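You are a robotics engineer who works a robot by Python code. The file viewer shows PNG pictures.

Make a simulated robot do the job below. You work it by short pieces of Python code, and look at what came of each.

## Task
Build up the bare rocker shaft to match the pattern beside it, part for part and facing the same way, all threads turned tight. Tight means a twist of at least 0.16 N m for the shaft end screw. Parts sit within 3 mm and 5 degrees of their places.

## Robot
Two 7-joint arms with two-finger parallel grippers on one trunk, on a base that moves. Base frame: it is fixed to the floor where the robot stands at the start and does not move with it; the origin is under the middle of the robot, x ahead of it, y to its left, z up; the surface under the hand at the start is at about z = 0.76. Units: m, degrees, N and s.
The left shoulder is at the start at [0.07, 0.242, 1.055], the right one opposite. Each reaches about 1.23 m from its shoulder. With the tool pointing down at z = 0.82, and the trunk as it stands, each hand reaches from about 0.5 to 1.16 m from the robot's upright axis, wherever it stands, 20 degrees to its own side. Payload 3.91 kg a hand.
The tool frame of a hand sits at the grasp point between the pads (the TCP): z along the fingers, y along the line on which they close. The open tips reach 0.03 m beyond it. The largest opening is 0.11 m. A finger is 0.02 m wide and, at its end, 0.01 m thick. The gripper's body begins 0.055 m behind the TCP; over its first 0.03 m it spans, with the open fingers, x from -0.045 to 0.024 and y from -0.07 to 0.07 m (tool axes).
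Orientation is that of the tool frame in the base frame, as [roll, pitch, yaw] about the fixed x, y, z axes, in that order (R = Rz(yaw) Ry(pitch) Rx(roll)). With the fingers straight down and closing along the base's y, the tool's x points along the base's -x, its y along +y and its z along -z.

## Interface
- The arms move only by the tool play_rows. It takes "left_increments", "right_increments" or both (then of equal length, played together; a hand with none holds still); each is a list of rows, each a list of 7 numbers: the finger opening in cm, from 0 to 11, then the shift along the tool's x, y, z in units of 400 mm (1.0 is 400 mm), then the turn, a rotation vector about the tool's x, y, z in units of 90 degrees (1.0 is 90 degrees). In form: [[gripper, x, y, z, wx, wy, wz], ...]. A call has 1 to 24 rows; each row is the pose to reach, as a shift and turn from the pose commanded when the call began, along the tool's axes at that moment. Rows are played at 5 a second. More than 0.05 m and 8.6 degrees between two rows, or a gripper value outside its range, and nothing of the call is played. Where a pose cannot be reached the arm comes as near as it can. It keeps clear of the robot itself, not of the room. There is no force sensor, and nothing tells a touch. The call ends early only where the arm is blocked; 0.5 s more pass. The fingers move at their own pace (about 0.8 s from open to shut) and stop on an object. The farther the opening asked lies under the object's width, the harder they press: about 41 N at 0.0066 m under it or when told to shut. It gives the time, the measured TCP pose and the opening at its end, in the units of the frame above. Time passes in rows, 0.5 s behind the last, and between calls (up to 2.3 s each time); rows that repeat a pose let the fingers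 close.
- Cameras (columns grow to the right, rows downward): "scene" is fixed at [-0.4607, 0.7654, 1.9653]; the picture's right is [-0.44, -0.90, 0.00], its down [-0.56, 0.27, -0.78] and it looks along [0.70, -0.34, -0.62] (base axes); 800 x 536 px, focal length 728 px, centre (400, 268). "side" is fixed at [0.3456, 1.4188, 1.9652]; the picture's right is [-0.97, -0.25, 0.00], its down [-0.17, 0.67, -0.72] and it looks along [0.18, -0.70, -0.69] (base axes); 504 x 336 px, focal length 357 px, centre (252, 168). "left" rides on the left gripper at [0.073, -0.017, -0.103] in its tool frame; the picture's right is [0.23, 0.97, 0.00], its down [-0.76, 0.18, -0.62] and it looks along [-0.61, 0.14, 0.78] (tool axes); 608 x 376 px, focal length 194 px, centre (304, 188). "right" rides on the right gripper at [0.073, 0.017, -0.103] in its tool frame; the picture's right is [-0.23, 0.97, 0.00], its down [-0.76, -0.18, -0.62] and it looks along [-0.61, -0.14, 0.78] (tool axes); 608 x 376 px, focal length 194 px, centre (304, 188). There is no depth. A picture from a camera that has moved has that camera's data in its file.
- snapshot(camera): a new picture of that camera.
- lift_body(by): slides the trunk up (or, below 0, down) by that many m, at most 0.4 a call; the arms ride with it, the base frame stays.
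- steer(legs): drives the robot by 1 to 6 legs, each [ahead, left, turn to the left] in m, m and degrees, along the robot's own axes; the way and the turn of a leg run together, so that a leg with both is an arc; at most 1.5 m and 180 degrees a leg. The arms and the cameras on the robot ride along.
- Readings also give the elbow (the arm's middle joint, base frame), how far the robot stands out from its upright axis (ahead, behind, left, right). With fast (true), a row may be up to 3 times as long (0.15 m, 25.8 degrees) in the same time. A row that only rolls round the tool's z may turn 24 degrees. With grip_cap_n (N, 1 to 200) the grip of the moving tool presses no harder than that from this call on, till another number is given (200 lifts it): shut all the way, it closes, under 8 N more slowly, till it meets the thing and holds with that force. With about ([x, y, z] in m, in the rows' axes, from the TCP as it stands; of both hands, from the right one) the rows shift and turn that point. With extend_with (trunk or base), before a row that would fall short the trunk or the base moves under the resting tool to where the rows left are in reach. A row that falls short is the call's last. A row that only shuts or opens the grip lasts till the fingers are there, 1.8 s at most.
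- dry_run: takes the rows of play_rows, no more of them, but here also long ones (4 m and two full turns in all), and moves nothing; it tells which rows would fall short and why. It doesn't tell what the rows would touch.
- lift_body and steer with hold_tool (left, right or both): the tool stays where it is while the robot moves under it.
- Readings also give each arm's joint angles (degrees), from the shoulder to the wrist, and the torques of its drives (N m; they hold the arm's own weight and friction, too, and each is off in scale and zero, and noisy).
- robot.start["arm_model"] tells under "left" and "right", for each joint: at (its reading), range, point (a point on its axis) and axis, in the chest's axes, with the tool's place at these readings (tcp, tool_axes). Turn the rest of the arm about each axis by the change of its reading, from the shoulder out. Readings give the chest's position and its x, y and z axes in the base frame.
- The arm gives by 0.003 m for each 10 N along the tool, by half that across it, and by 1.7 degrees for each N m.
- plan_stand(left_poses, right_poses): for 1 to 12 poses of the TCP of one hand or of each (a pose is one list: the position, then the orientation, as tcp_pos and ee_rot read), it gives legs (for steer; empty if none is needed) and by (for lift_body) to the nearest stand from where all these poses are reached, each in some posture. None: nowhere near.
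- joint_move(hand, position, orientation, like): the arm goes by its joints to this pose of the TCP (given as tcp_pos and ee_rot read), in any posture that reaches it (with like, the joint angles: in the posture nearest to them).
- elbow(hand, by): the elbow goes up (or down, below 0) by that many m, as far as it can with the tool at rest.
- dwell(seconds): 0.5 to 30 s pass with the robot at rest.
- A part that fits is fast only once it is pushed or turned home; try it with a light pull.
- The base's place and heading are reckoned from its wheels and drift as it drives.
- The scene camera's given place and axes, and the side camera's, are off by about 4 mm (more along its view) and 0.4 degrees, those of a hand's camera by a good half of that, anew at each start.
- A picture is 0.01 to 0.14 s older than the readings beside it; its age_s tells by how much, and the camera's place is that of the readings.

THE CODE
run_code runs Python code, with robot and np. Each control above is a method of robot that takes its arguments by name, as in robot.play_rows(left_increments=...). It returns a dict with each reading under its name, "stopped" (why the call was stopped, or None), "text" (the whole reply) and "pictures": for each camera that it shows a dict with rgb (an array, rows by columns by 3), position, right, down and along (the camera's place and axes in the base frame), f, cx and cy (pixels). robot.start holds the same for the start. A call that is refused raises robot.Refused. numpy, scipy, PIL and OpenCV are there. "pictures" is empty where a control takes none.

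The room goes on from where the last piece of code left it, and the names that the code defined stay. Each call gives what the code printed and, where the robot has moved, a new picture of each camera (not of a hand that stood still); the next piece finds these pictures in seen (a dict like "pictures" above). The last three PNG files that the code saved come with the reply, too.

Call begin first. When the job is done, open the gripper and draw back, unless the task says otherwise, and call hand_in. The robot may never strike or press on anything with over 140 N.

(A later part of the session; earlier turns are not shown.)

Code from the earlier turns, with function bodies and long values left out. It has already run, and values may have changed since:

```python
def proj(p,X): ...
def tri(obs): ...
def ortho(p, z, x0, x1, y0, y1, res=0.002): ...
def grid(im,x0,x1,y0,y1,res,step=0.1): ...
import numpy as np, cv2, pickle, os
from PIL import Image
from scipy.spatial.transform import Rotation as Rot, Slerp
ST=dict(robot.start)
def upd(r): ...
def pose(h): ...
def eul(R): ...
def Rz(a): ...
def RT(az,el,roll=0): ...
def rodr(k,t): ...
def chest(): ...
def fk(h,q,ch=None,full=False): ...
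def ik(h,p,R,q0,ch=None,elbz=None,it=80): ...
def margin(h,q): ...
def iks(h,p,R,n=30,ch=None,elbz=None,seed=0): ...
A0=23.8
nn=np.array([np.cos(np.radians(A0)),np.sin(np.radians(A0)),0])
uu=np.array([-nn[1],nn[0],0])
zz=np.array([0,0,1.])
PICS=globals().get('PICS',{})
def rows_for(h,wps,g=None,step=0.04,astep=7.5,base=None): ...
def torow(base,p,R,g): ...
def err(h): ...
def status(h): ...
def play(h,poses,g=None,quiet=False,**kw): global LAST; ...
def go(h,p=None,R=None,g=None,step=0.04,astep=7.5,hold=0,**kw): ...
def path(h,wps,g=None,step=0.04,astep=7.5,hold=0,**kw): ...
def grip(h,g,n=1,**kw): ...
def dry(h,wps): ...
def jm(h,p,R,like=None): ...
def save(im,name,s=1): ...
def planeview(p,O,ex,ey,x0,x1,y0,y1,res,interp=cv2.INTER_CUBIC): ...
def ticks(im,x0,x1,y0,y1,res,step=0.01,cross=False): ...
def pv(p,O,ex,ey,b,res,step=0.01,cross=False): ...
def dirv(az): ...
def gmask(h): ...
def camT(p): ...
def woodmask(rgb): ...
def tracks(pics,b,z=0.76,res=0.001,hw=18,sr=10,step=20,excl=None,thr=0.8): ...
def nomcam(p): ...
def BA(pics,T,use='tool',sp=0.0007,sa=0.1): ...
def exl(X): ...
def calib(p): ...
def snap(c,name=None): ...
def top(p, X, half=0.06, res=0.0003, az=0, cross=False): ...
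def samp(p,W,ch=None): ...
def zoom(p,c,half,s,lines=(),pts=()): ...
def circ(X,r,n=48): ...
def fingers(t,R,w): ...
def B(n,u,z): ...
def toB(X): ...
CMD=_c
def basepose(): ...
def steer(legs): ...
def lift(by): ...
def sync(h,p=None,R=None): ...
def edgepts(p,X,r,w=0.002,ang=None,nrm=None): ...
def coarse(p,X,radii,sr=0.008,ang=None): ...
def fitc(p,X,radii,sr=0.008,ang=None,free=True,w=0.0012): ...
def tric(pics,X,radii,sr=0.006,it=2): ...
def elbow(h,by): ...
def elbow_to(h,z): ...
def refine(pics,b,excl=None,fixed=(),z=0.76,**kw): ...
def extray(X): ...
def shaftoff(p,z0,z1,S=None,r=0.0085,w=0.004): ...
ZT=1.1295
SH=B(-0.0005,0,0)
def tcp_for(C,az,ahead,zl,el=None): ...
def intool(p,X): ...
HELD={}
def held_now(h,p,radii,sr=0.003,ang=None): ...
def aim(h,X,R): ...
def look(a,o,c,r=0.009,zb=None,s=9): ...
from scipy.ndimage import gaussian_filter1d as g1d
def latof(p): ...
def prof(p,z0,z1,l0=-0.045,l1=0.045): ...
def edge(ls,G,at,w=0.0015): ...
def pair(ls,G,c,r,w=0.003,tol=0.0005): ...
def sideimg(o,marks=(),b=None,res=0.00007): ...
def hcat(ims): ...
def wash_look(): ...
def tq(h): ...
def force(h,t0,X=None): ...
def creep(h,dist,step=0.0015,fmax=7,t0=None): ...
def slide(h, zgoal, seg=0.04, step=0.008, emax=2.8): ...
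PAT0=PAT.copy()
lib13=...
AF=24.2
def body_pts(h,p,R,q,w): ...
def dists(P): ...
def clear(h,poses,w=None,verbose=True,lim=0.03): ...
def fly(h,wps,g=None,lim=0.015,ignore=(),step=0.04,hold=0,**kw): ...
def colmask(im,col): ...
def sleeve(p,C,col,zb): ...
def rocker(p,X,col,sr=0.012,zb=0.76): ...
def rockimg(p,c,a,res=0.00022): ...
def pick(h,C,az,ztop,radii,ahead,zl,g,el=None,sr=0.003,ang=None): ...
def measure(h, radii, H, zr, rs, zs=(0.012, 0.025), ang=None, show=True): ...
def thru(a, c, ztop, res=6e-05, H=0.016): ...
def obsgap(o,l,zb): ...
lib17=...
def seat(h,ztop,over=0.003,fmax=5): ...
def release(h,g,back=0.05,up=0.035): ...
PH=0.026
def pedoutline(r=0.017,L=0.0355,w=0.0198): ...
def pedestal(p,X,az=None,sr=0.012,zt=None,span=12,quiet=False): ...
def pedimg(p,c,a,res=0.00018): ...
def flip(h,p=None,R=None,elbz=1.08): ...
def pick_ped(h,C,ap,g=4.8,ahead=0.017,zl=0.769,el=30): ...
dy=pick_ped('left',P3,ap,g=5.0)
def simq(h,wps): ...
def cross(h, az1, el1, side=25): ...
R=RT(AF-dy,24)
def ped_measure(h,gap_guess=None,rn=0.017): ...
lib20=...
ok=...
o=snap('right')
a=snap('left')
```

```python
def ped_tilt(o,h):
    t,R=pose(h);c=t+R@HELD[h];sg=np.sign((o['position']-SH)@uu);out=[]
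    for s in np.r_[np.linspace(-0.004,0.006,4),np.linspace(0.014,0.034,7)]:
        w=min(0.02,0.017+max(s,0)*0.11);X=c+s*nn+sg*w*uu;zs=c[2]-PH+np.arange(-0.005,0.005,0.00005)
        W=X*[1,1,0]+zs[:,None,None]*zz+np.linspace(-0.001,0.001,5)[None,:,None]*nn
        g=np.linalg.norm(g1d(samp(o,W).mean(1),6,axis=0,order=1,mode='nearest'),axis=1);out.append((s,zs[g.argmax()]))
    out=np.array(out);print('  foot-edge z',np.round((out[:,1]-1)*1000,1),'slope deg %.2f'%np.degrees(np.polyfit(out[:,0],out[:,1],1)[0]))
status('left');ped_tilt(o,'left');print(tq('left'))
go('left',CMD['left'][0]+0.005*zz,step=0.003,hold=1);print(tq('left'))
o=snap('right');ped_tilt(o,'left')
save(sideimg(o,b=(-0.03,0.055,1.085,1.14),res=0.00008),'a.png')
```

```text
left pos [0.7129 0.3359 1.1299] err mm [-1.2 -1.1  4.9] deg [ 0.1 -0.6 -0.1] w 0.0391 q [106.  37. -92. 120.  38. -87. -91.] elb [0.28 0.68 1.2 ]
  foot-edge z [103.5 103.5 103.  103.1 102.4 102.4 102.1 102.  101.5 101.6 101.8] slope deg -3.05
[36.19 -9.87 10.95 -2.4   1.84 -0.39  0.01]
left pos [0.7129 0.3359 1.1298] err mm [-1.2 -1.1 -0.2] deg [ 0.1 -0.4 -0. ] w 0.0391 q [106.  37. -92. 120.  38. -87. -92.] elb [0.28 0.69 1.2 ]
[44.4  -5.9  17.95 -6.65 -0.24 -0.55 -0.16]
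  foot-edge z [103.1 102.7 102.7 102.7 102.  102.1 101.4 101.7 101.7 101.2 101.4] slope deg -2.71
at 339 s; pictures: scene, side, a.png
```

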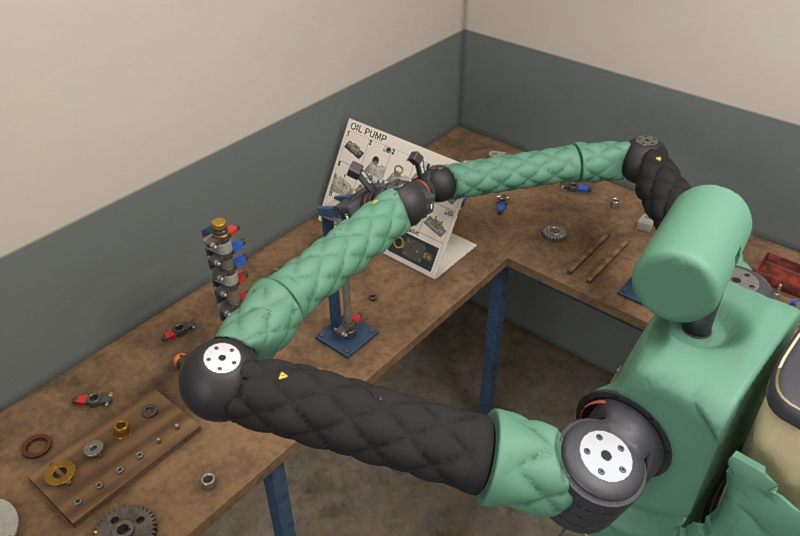

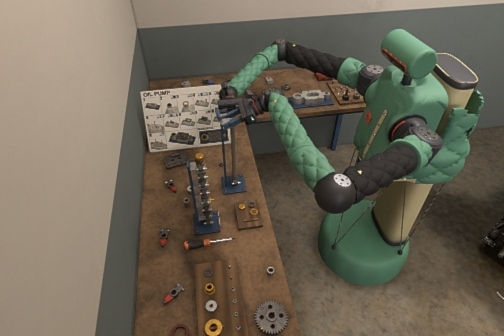

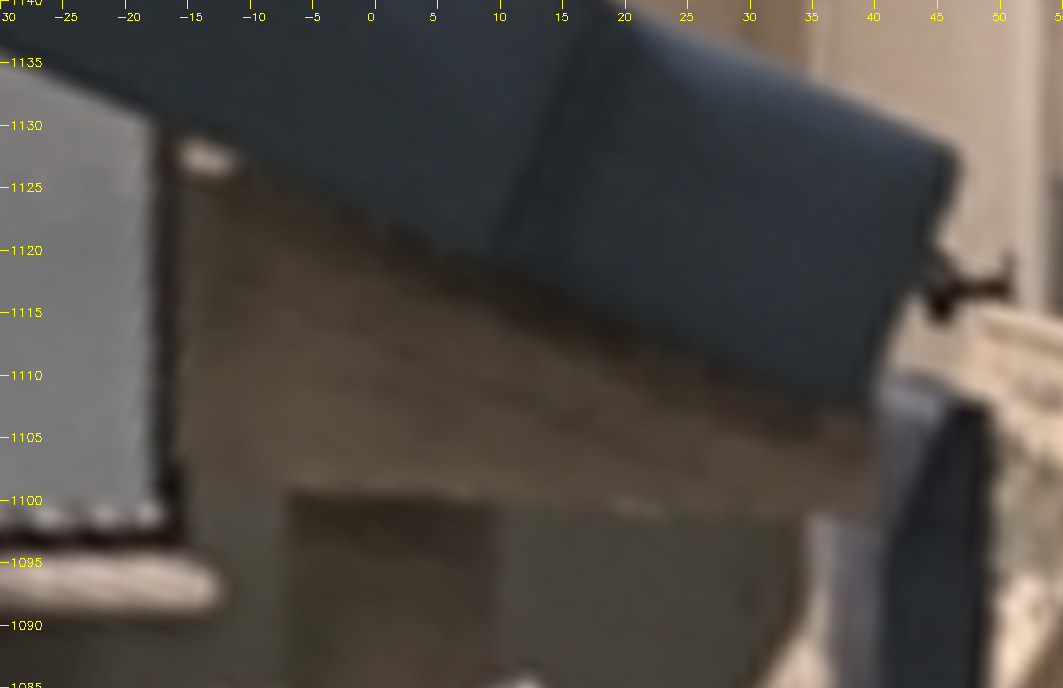

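```python
def pitch(h,d,H):
    # raise the far end of the tool by d degrees about the middle of the bore
    p,R=CMD[h];c=p+R@HELD[h]-H/2*zz
    Q=Rot.from_rotvec(np.radians(d)*R[:,1]).as_matrix()
    if (Q@R)[2,2]*np.sign(d)<R[2,2]*np.sign(d): Q=Q.T
    go(h,c+Q@(p-c),Q@R,hold=1,quiet=True)
pitch('left',3.2,PH);status('left')
o=snap('right');ped_tilt(o,'left')
t0=tq('left');print(t0)
ok=creep('left',0.02,step=0.004,fmax=6,t0=t0)
o=snap('right');ped_tilt(o,'left')
```

```text
left pos [0.7126 0.3363 1.1308] err mm [-0.7 -0.3  0.3] deg [-0.1  0.1 -0. ] w 0.0391 q [106.  37. -92. 121.  35. -87. -90.] elb [0.28 0.68 1.2 ]
  foot-edge z [103.  102.5 102.6 102.7 102.2 103.2 102.6 102.7 102.3 103.  102.9] slope deg 0.19
[45.65 -5.81 19.73 -5.22 -0.96  0.   -0.1 ]
 z 1.1265 F n,u,z [ 1.1 -1.  -0.1] err [-0.8  0.1  1.4]
 z 1.1225 F n,u,z [-1.3 -1.   0.3] err [-0.6 -0.   1.7]
 z 1.1185 F n,u,z [-2.1  0.5 -0.5] err [ 0.1 -0.2 -0.2]
 z 1.1145 F n,u,z [ 4.4 -0.  -1.7] err [-1.1 -0.5  0.8]
 z 1.1105 F n,u,z [-0.4  1.3 -0.7] err [0.5 1.3 1.5]
  foot-edge z [83.6 83.1 83.4 83.4 80.6 80.3 83.7 83.4 83.6 83.8 86.6] slope deg 2.30
at 342 s; pictures: scene, left, side
```

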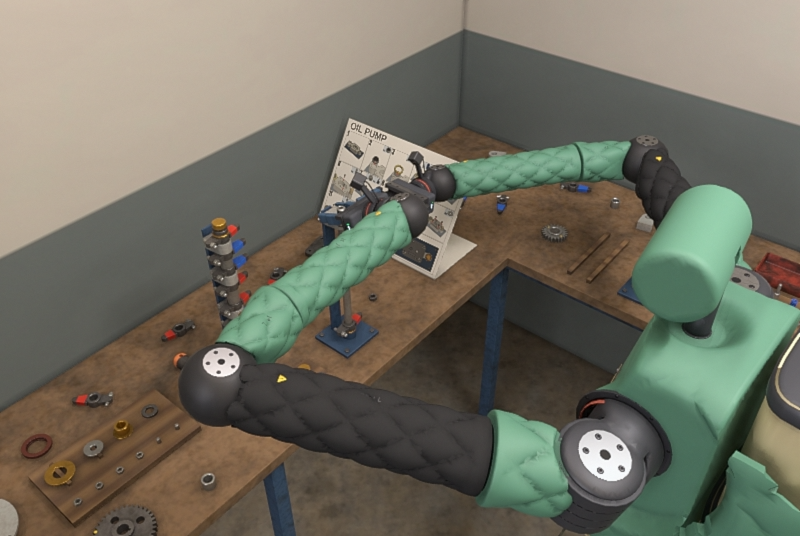

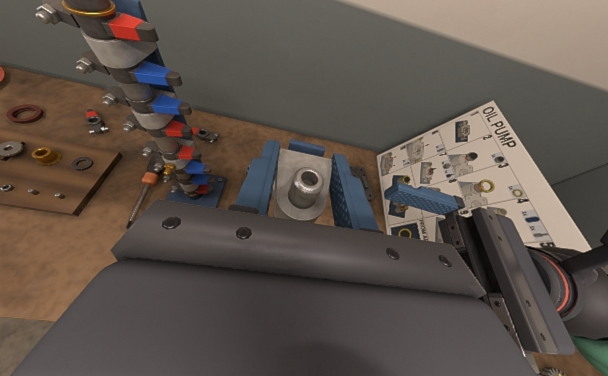

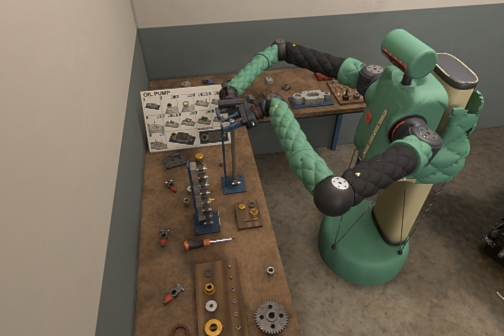

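```python
ok=slide('left',1.025,seg=0.02,step=0.005)
o=snap('right')
save(sideimg(o,b=(-0.14,0.06,1.0,1.19),res=0.00025),'a.png')
```

```text
z 1.087 err [-0.8  0.1  0.8] [-0.2  0.1 -0. ] w 0.0391 tq [-1.07 -0.32 -0.14] elb 1.18
 z 1.067 err [-0.2  0.8  1.7] [-0.2  0.1 -0. ] w 0.0391 tq [-1.29 -0.42 -0.07] elb 1.17
 z 1.047 err [-0.6 -0.3 -0. ] [-0.2  0.1 -0. ] w 0.0391 tq [-1.07 -0.27 -0.02] elb 1.16
 z 1.027 err [-0.  -0.2  2.3] [-0.2  0.1 -0. ] w 0.0391 tq [-0.96 -0.19  0.11] elb 1.15
 z 1.025 err [-0.2 -0.1  0.5] [-0.2  0.1 -0. ] w 0.0391 tq [-1.1  -0.42  0.01] elb 1.15
at 347 s; pictures: scene, left, side, a.png
```

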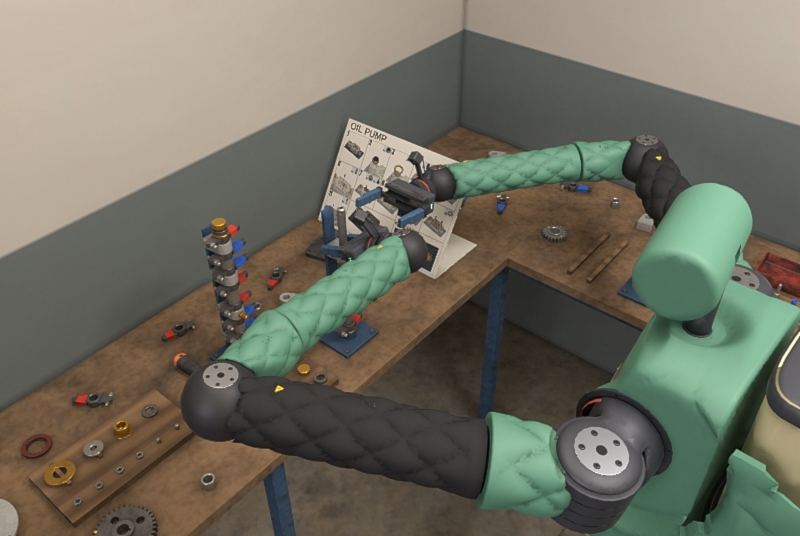

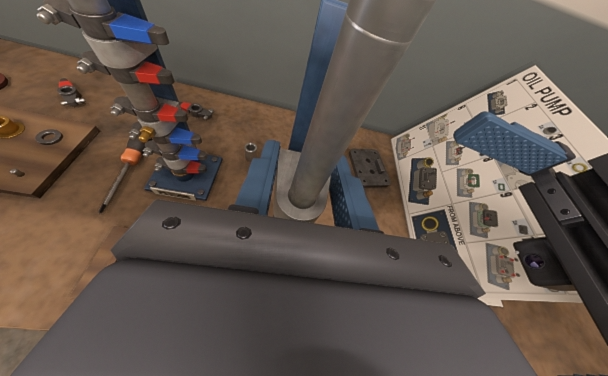

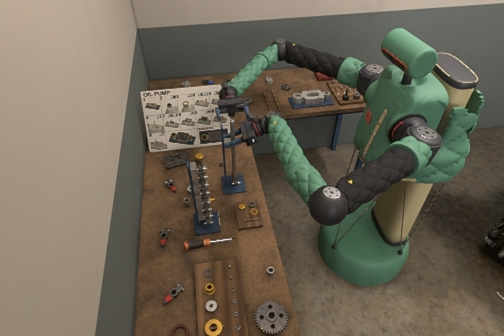

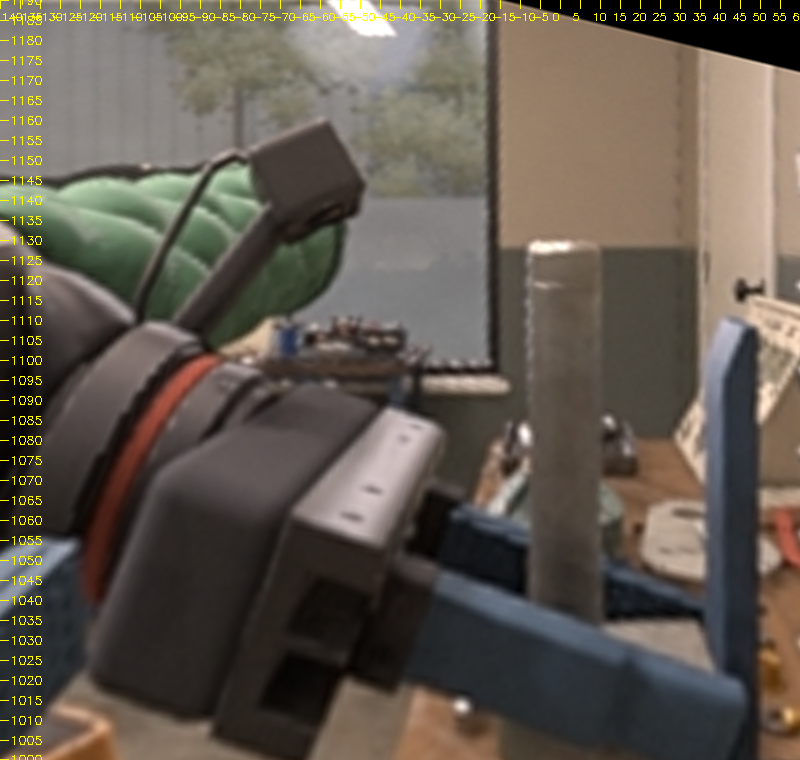

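```python
lib17=lib17.replace("seg=0.06,step=0.01)","seg=seg,step=step,emax=3.2)").replace("over=0.003,fmax=5)","over=0.004,fmax=3.5,seg=0.05,step=0.008)").replace("    if not slide(h,z-0.03,seg=0.015,step=0.005): return False\n","    if z>1.11 and z-0.03>ztop+0.004 and not slide(h,z-0.03,seg=0.015,step=0.005): return False\n")
open('lib17.py','w').write(lib17);exec(lib17)
ok=seat('left',0.836,seg=0.035,step=0.006)
a=snap('left');X=a['t']+a['R']@HELD['left']
save(pedimg(a,B(0.001,0,0.837),AF,0.00014),'a.png')
```

```text
clear {'shaft': (5, 'finger', 0), 'stack': (11, 'finger', 4), 'other': (29, 'body', 0)} of 5 margin 22
 z 0.990 err [-0.5  1.5  0. ] [-0.2 -0.2 -0. ] w 0.0391 tq [-0.76 -0.74 -0.22] elb 1.13
 z 0.955 err [-1.   0.   0.3] [-0.1 -0.1 -0. ] w 0.0391 tq [-0.79 -0.75 -0.22] elb 1.11
 z 0.920 err [-0.6 -0.3  0.3] [-0.2  0.  -0. ] w 0.0391 tq [-1.12 -0.56 -0.18] elb 1.09
 z 0.885 err [-0.2  1.2  1.7] [-0.3 -0.  -0.1] w 0.0391 tq [-0.62 -0.7  -0.31] elb 1.07
 z 0.850 err [-0.5  0.8  1.3] [-0.2 -0.1 -0.1] w 0.0391 tq [-0.95 -0.67  0.06] elb 1.05
 z 0.840 err [0.1 0.9 2.2] [-0.2  0.1  0.1] w 0.0391 tq [-1.16 -0.2  -0.1 ] elb 1.05
 z 0.8423 F n,u,z [ 0.9 -0.6  0.9] err [-0.1  1.9  0.9]
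 z 0.8414 F n,u,z [ 1.8 -0.7  0.6] err [-1.6 -0.3 -0.2]
 z 0.8404 F n,u,z [-1.8  0.8  1.1] err [ 0.2 -0.1  1.2]
 z 0.8395 F n,u,z [0.9 0.5 0.2] err [-1.1  0.6  0.5]
 z 0.8386 F n,u,z [ 0.6 -0.3  1.5] err [-0.7 -0.2  2. ]
 z 0.8376 F n,u,z [2.2 2.1 3.3] err [-0.4 -0.2 -0. ]
 z 0.8367 F n,u,z [ 3.4 -1.8  5.3] err [-0.5 -0.2  0.9]
contact
  seat ref z 0.8329374999999998
at 359 s; pictures: scene, left, side, a.png
```

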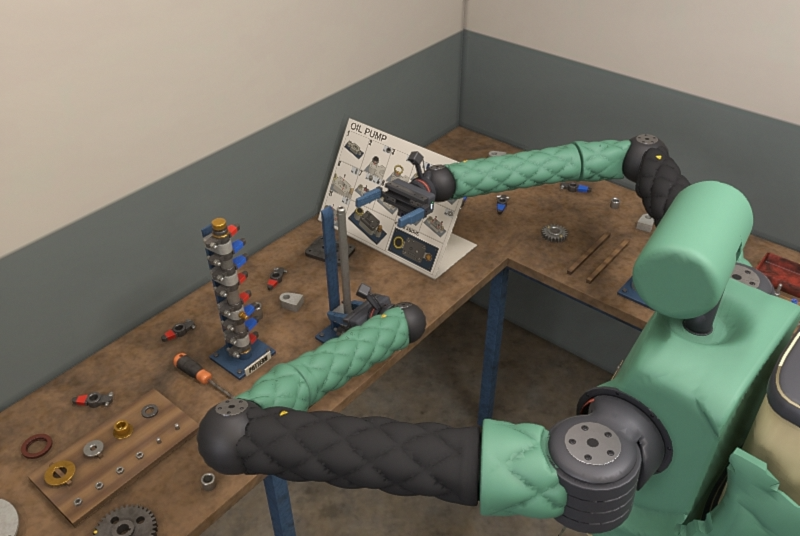

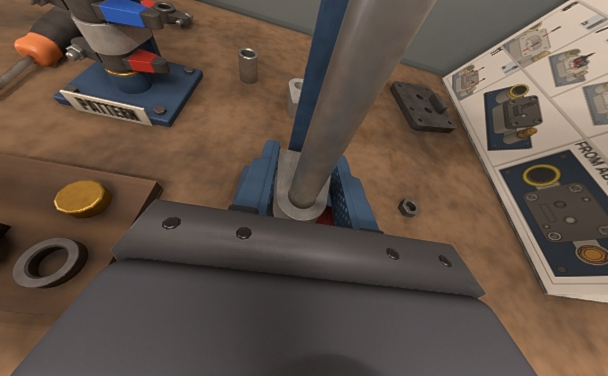

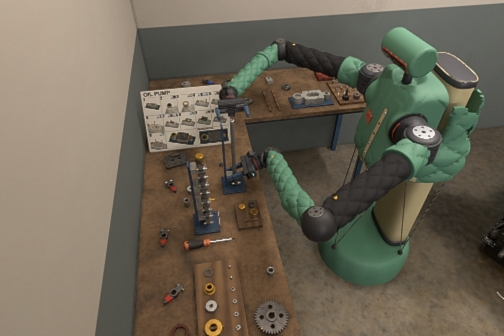

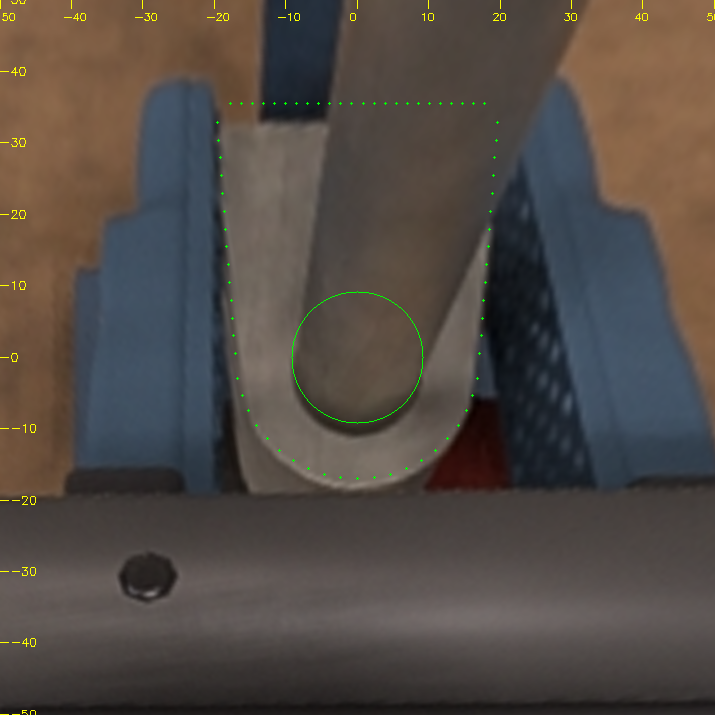

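```python
release('left',5.0,0.07,0.02)
STACK=0.837
go('left',B(-0.075,-0.018,0.80),RT(A0,12),g=9)
a=snap('left')
save(hcat([pv(a,SH,-uu,zz,(-0.06,0.06,0.76,0.87),0.00016),pedimg(a,B(0.0,0,0.836),AF,0.00016)]),'a.png')
```

```text
left pos [0.6488 0.3071 0.8589] err mm [-0.9 -0.2  1.2] deg [-0.2  0.1 -0.2] w 0.0505 q [  87.   36. -106.  128.    9.  -92.  -76.] elb [0.3  0.69 1.04]
left pos [0.641  0.285  0.8004] err mm [-1.1 -1.2  0.4] deg [-0.  -0.  -0.3] w 0.0903 q [  82.   32. -112.  126.   -7.  -96.  -71.] elb [0.32 0.66 1.  ]
at 364 s; pictures: scene, left, side, a.png
```

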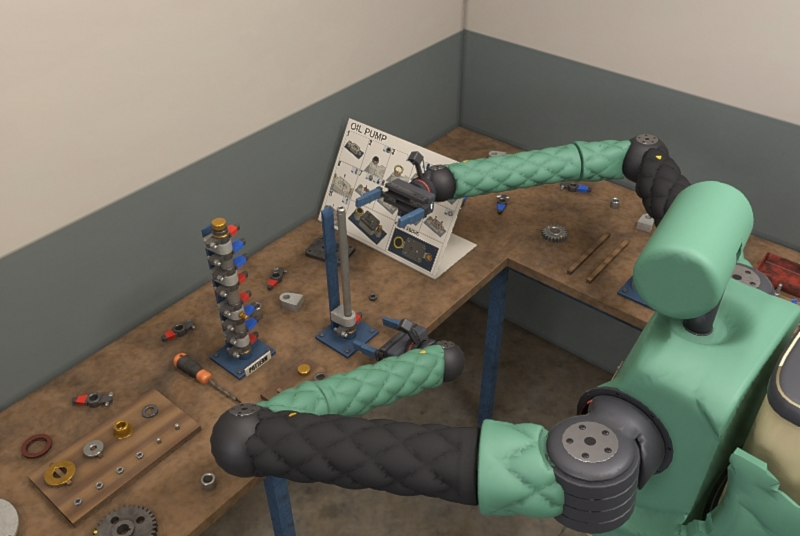

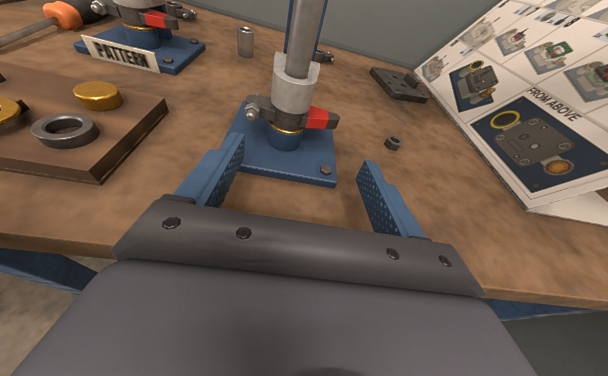

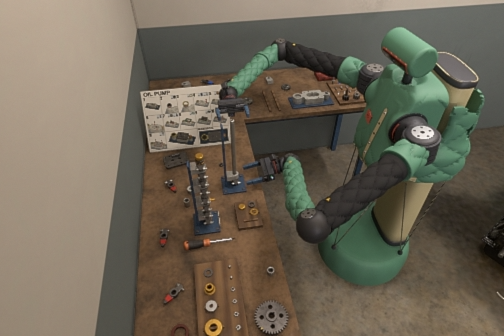

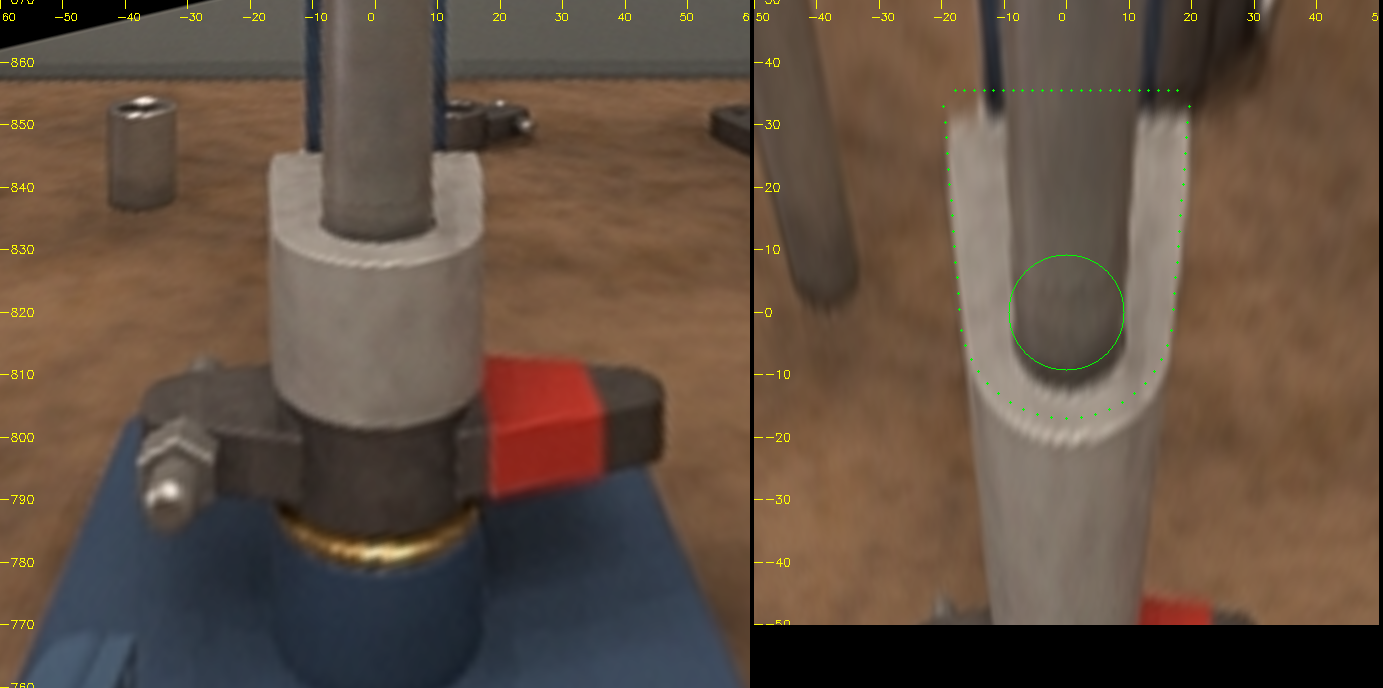

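```python
STACK=0.835
OBS_F=(B(-0.12,0.0,ZT-0.059),RT(A0,-8))
fly('left',[(B(-0.10,0,0.90),RT(A0,10)),OBS_F],g=11)
fly('right',[(B(-0.04,-0.17,1.17),RT(A0+90,10)),(B(-0.10,-0.40,1.18),RT(75,30)),(B(-0.05,-0.66,1.08),RT(30,45))],g=6)
flip('right',B(-0.03,-0.70,1.06),RT(10,40))
B1=np.array([1.013,-0.293,0.778])
p,R=tcp_for(B1,-45,0.004,0.7625)
fly('right',[(p+0.10*zz-0.0*dirv(-45),RT(-35,45)),(p+0.04*zz-0.025*dirv(-45),RT(-45,45))],lim=0.0)
a=snap('right');B1,ab=rocker(a,B1,'blue',0.015)
save(rockimg(a,B1,ab),'a.png')
```

```text
clear {'stack': (19, 'finger', 0), 'bench': (56, 'body', 0), 'other': (23, 'finger', 7)} of 8 margin 6
left pos [0.5943 0.2835 1.0709] err mm [ 0.6 -1.   0.4] deg [ 0.1  0.2 -0.3] w 0.1098 q [ 100.   36. -104.  139.   -7. -106.  -80.] elb [0.29 0.68 1.15]
  clear {'poster': (52, 'fore', 0), 'other': (42, 'finger', 0)} of 17 margin 1
right pos [ 0.9253 -0.2899  1.0796] err mm [ 1.2  1.2 -0.4] deg [0.2 0.1 0.1] w 0.0597 q [ 133.   84. -121.  107.  -94.   57.   16.] elb [ 0.42 -0.67  1.12]
  like [  87.   83.  -75.  107.   62.  -61. -140.] 0.0
right pos [ 0.9575 -0.3211  1.0595] err mm [-1.  -1.5 -0.5] deg [ 0.  -0.   0.1] w 0.0597 q [  90.   84.  -77.  107.   63.  -61. -140.] elb [ 0.43 -0.66  1.09]
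  clear {'poster': (12, 'fore', 8), 'bench': (42, 'finger', 8)} of 9 margin 22
right pos [ 0.9831 -0.2644  0.8259] err mm [-0.2 -1.1 -0.3] deg [ 0.2  0.1 -0. ] w 0.0597 q [ 78.  66. -85.  99.  39. -92. -79.] elb [ 0.56 -0.55  1.02]
  rocker [ 1.016  -0.2899  0.778 ] dia [19.1 29.6] 0.68 tip az 135.7 r 0.0282 area 482
at 379 s; pictures: scene, right, left, side, a.png
```

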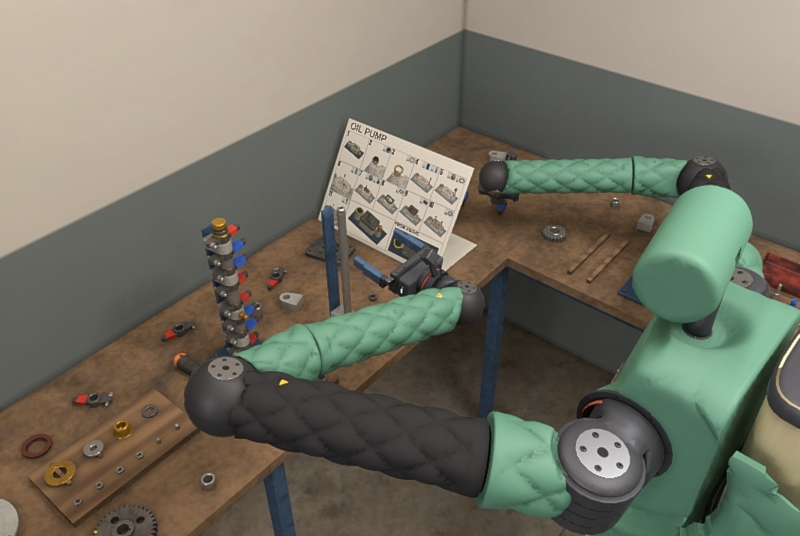

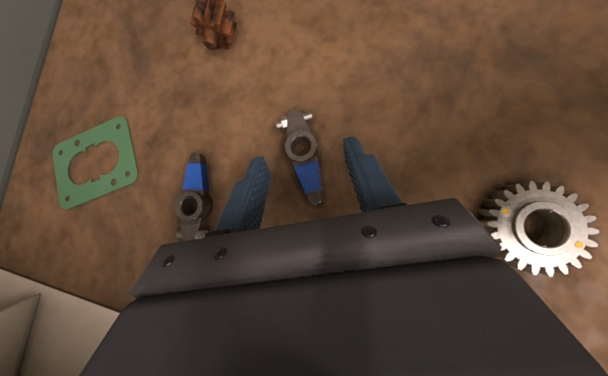

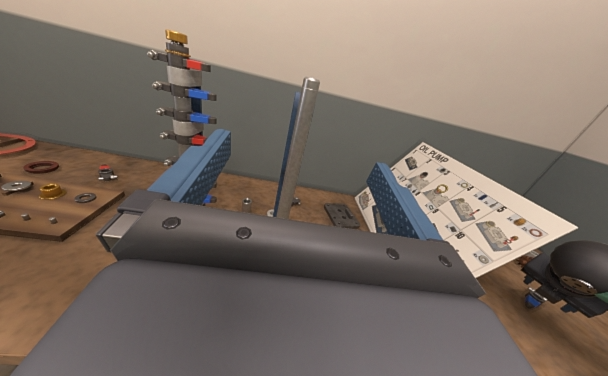

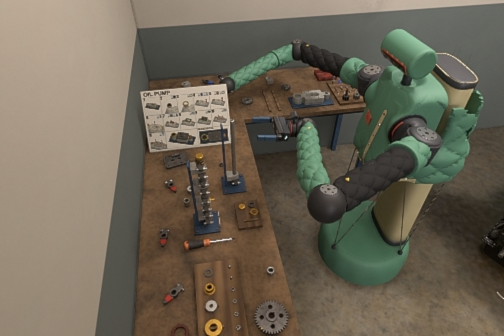

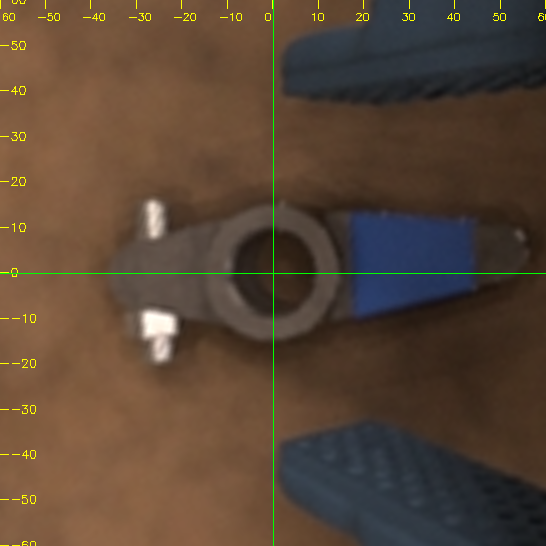

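```python
lib21=r'''
def yawfit(p,c,a,col):
    # heading of the tip from the two end edges of the coloured sleeve (top face)
    for it in range(2):
        dx,dy=dirv(a),dirv(a+90);O=np.array(c)-0.004*zz;A=[];b=[]
        for k,(x0,ys) in enumerate(((0.0178,np.linspace(-0.0065,0.0095,17)),(0.0353 if col=='red' else 0.044,np.linspace(-0.0025,0.007,11)))):
            xs=x0+np.arange(-0.003,0.003,0.00005)
            W=O+xs[None,:,None]*dx+ys[:,None,None]*dy
            if k==1 and p['hand'] and not gmask2(p,W): continue
            I=samp(p,W)+5;v=(I[...,0] if col=='red' else I[...,2])/I.sum(2)
            g=np.abs(g1d(v,8,axis=1,order=1,mode='nearest'));g=np.maximum(g-0.5*g.max(1,keepdims=True),0)
            xe=(g*xs).sum(1)/g.sum(1)
            for x,y in zip(xe,ys):A.append([y,k==0,k==1]);b.append(x)
        s=np.linalg.lstsq(np.array(A,float),np.array(b),rcond=None)[0];a=a-np.degrees(s[0])
    return a
def gmask2(p,W):
    uv=proj(p,W.reshape(-1,3));sg=1 if p['hand']=='left' else -1
    return np.all(uv[:,1]<214+sg*(uv[:,0]-304)*0.125)
def rocker(p,X,col,sr=0.012,zb=0.76):
    c,rr,q=fitc(p,[X[0],X[1],zb+0.018],[0.0095,0.0147],sr)
    a0,r,A=sleeve(p,c,col,zb);a=yawfit(p,c,a0-3,col)
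    print('  rocker',c,'dia',np.round(rr*2000,1),round(q,2),'tip az %.1f (centroid %.1f)'%(a,a0-3))
    return c,a
'''
open('lib21.py','w').write(lib21);exec(lib21)
lib13=lib13.replace("o['poster']=np.hypot(np.maximum(0,np.maximum(np.maximum(e1,e2),z-1.03)),np.maximum(0,-0.025-n))","o['poster']=np.minimum(np.hypot(np.maximum(0,np.maximum(np.maximum(e1,e2),z-1.03)),np.maximum(0,0.05-n)),np.hypot(np.maximum(np.abs(e1),z-1.03),np.maximum(0,-0.025-n)))").replace("STACK=0.793","").replace("def rocker(","def rocker_old(")
open('lib13.py','w').write(lib13);exec(lib13)
B1,ab=rocker(a,B1,'blue',0.005)
print(rocker(PICS['cr10'],(1.017,-0.284),'blue'),rocker(PICS['cl10'],(0.761,0.9045),'red'))
print('pattern',[yawfit(PICS[k],PAT0+1.115*zz,A0-90,'red')-(A0-90) for k in('pt0','pt1','pt2')])
az=ab-180
p,R=tcp_for(B1,az,0.004,0.7625)
clear('right',rows_for('right',[(p+0.035*zz,R),(p,R)]))
```

```text
rocker [ 1.016  -0.2899  0.778 ] dia [19.1 29.6] 0.66 tip az 137.8 (centroid 135.7)
  rocker [ 1.0175 -0.2842  0.778 ] dia [18.1 29.6] 0.66 tip az 138.7 (centroid 135.2)
  rocker [0.761  0.9045 0.778 ] dia [19.1 29.5] 0.67 tip az 64.0 (centroid 62.2)
(array([ 1.0175, -0.2842,  0.778 ]), np.float64(138.70057683586643)) (array([0.761 , 0.9045, 0.778 ]), np.float64(63.98616162818798))
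pattern [np.float64(3.307966426994831), np.float64(10.207759847334493), np.float64(11.916411139453231)]
  clear {'poster': (47, 'fore', 3), 'bench': (6, 'finger', 3)} of 4 margin 23
at 379 s; pictures: none, as the robot has not moved
```

```python
lib22=r'''
RR=[0.0094,0.0147]
def pick_rocker(h,C,tip,col,side='tip'):
    az=tip-180 if side=='tip' else tip
    p,R=tcp_for(C,az,0.004,0.7625)
    fly(h,[(p+0.035*zz-0.008*dirv(az),R)],g=4.2,lim=0.005)
    d,c=pick(h,C,az,0.778,RR,0.004,0.7625,4.2)
    if not 0.028<ST[h+'_grip_width']<0.0305: raise RuntimeError('grip')
    t=yawfit(d,c,tip,col);z=d['R'][:,2];ta=np.degrees(np.arctan2(z[1],z[0]))
    dy=(t-(ta+180 if side=='tip' else ta)+180)%360-180;print('  yaw in hand %.1f'%dy)
    save(hcat([np.array(Image.open('a.png'))[:,544:],rockimg(d,c,t)]),'a.png')
    return dy
def holearc(a,c,ztop):
    # centre of the shaft's tapped hole, from the arc seen through the bore
    v,lat=latof(a);az=np.degrees(np.arctan2(v[1],v[0]));best=(-1e9,)
    an=np.radians(az+np.arange(-60,61,6));d=np.stack([np.cos(an),np.sin(an),0*an],1)
    for x in np.arange(-0.002,0.00201,0.0001):
        for y in np.arange(-0.002,0.00201,0.0001):
            O=np.array([c[0],c[1],ztop])+x*lat+y*v
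            s=(np.sqrt(samp(a,O+0.0058*d).mean(1))-np.sqrt(samp(a,O+0.0042*d).mean(1))).mean()
            if s>best[0]:best=(s,x,y)
    return best
def align(h,radii,H,zr,rs,zs=(0.012,0.02),ang=None):
    oh='left' if h=='right' else 'right'
    a=snap(h);o=snap(oh);c,rr,q=held_now(h,a,radii,0.002,ang);zb=c[2]-H
    ls,G=prof(o,ZT-zs[1],ZT-zs[0]);so=pair(ls,G,0.0,0.0089,0.004,0.0004)
    ls,G=prof(o,zb+zr[0],zb+zr[1]);po=pair(ls,G,so[0],rs,0.004,0.0007)
    s,x,y=holearc(a,c,ZT);la=latof(a)[1];lo=latof(o)[1]
    off=np.r_[np.linalg.solve(np.array([la[:2],lo[:2]]),[-x,po[0]-so[0]]),0]
    print('  obs shaft',np.round(np.array(so)*[1000,1000,1],1),'part',np.round(np.array(po)*[1000,1000,1],1),'| arc x %.1f y %.1f (%.1f)'%(x*1000,y*1000,s),'| OFF n %.2f u %.2f gap %.1f'%(off@nn*1000,off@uu*1000,(zb-ZT)*1000))
    mk=[(so[0]+k*so[1]/2,ZT-zs[1],ZT-zs[0],(0,255,0)) for k in(-1,1)]+[(po[0]+k*po[1]/2,zb+z0,zb+z1,(255,0,0)) for k in(-1,1) for z0,z1 in((zr[0]-0.003,zr[0]),(zr[1],zr[1]+0.003))]
    save(hcat([thru(a,c,ZT,0.00007),sideimg(o,mk,b=(-0.04,0.04,ZT-0.02,ZT+0.022),res=0.00009)]),'a.png')
    return off
def align_rocker(h): return align(h,RR,0.018,(0.001,0.003),0.0147,zs=(0.004,0.012))
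'''
open('lib22.py','w').write(lib22);exec(lib22)
dy=pick_rocker('right',B1,ab,'blue')
R=RT(AF+90-dy,30)
fly('right',[(CMD['right'][0]+np.array([0.02,-0.05,0.10]),None),(B(0.0,-0.70,1.08),RT(0,30)),(B(-0.10,-0.58,1.15),RT(45,30)),(B(-0.12,-0.40,1.19),RT(75,30)),(B(-0.03,-0.14,1.19),R),(aim('right',B(0,0,ZT+0.05),R),R)])
```

```text
clear {'poster': (50, 'fore', 2), 'bench': (41, 'finger', 2)} of 3 margin 22
right pos [ 0.9984 -0.2735  0.8211] err mm [ 0.9 -0.4 -0.1] deg [ 0.1 -0.1 -0.2] w 0.0416 q [ 77.  65. -89. 100.  23. -92. -77.] elb [ 0.56 -0.55  1.02]
  seen [ 1.0152 -0.2902  0.778 ] [-0.8 -0.3  0. ] [18.3 29.6] 0.65
right pos [ 1.0042 -0.2781  0.7863] err mm [1.1 0.6 0.1] deg [ 0.1 -0.1 -0.1] w 0.0416 q [ 74.  65. -89.  97.  22. -90. -75.] elb [ 0.56 -0.55  1.  ]
right pos [ 1.003  -0.2789  0.7882] err mm [-0.1 -0.2  2. ] deg [ 0.2 -0.  -0.1] w 0.0292 q [ 74.  65. -89.  97.  22. -90. -75.] elb [ 0.57 -0.55  1.  ]
  in hand [0.0009 0.0007 0.018 ] [18.3 29.6] 0.61
  in hand [0.0002 0.0003 0.0191] [18.5 29.8] 0.62
  lifted [0.0006 0.0003 0.0186] [18.2 29.4] 0.71 w 0.0292
  yaw in hand 0.1
  clear {'shaft': (40, 'finger', 30), 'bench': (5, 'upper', 23)} of 31 margin 1
Traceback (most recent call last):
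  File "code77", line 40, in <module>
    fly('right',[(CMD['right'][0]+np.array([0.02,-0.05,0.10]),None),(B(0.0,-0.70,1.08),RT(0,30)),(B(-0.10,-0.58,1.15),RT(45,30)),(B(-0.12,-0.40,1.19),RT(75,30)),(B(-0.03,-0.14,1.19),R),(aim('right',B(0,0,ZT+0.05),R),R)])
    ~~~^^^^^^^^^^^^^^^^^^^^^^^^^^^^^^^^^^^^^^^^^^^^^^^^^^^^^^^^^^^^^^^^^^^^^^^^^^^^^^^^^^^^^^^^^^^^^^^^^^^^^^^^^^^^^^^^^^^^^^^^^^^^^^^^^^^^^^^^^^^^^^^^^^^^^^^^^^^^^^^^^^^^^^^^^^^^^^^^^^^^^^^^^^^^^^^^^^^^^^^^^^^^^^^^^^^^^
RuntimeError: too close {'bench': (np.float64(0.00592269320880684), 'upper', 23)}
at 386 s; pictures: scene, right, side, a.png
```

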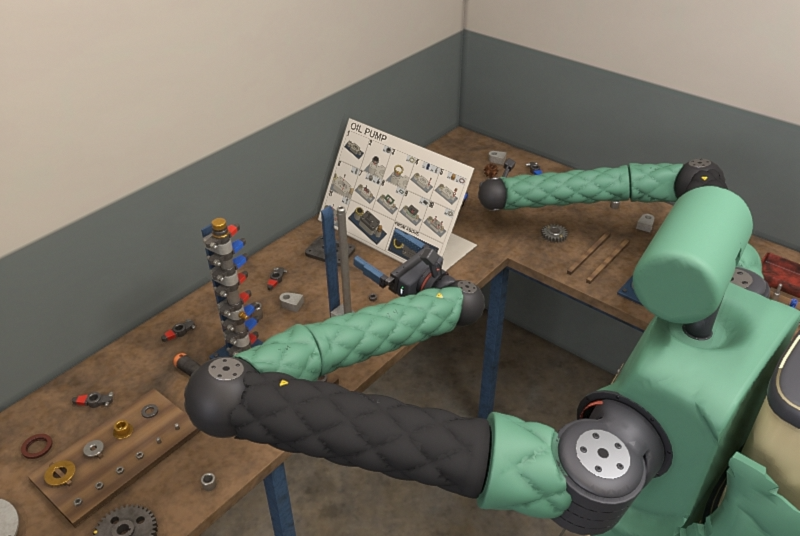

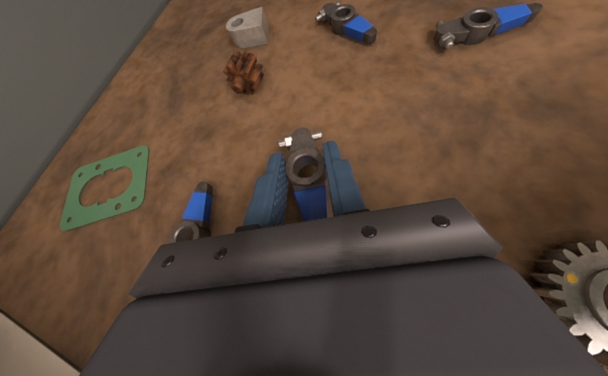

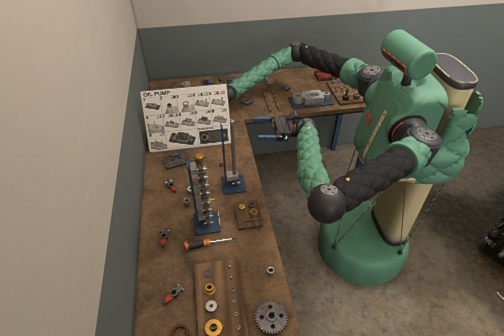

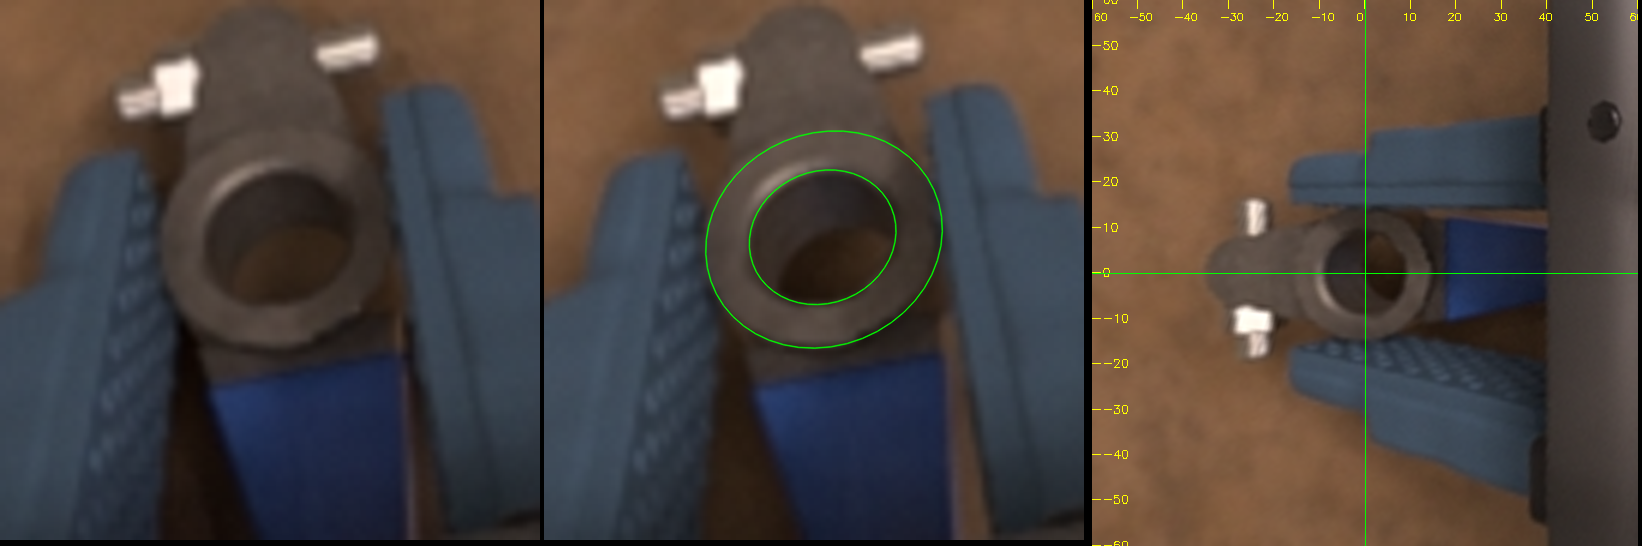

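```python
fly('right',[(CMD['right'][0]+np.array([0.02,-0.05,0.10]),None),(B(-0.03,-0.70,1.09),RT(-20,25))])
cross('right',0,0)
fly('right',[(B(-0.06,-0.30,1.22),RT(100,15)),(B(-0.03,-0.14,1.20),R),(aim('right',B(0,0,ZT+0.05),R),R)])
elbow_to('right',1.15)
go('right',aim('right',B(0.0003,-0.0005,ZT+0.018+0.002),R),step=0.008,hold=1)
off=align_rocker('right')
```

```text
clear {} of 8 margin 24
right pos [ 0.9593 -0.3188  1.0919] err mm [0.8 0.8 1.9] deg [ 0.  -0.   0.1] w 0.0292 q [  90.   79.  -79.  112.   32.  -80. -106.] elb [ 0.47 -0.64  1.09]
  via az 29 el -11
  clear {} of 11 margin 33
right pos [ 0.9604 -0.1714  1.2079] err mm [ 0.7 -1.2  1.2] deg [-0.   0.1 -0.3] w 0.0292 q [ 83.  79. -71. 112.   1. -25. -94.] elb [ 0.47 -0.64  1.07]
  via az 80 el -10
  clear {} of 9 margin 33
right pos [ 0.8296 -0.0758  1.2037] err mm [0.2 0.4 1.9] deg [-0.2  0.  -0.3] w 0.0292 q [ 91.  80. -80. 112.   5.  25. -86.] elb [ 0.47 -0.64  1.09]
  clear {'shaft': (40, 'finger', 13)} of 14 margin 33
right pos [0.7097 0.3192 1.1876] err mm [-0.2  1.4 -0.7] deg [ 0.4  0.2 -0.5] w 0.0292 q [113.  37. -99.  98. -30.  45. -49.] elb [ 0.65 -0.32  1.25]
right pos [0.7106 0.3178 1.1867] err mm [ 0.7 -0.  -1.6] deg [-0.1  0.1 -0.2] w 0.0292 q [ 98.  37. -78.  97. -49.  54. -37.] elb [ 0.68 -0.31  1.15]
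right pos [0.7102 0.3175 1.1576] err mm [-0.2  0.  -0.7] deg [-0.   0.1 -0.1] w 0.0292 q [ 97.  37. -79.  99. -50.  52. -37.] elb [ 0.68 -0.31  1.13]
  obs shaft [ 0.4 17.7 72.9] part [  0.2  29.8 135.5] | arc x 0.9 y -0.5 (2.5) | OFF n -0.98 u 0.21 gap 1.6
at 400 s; pictures: scene, right, side, a.png
```

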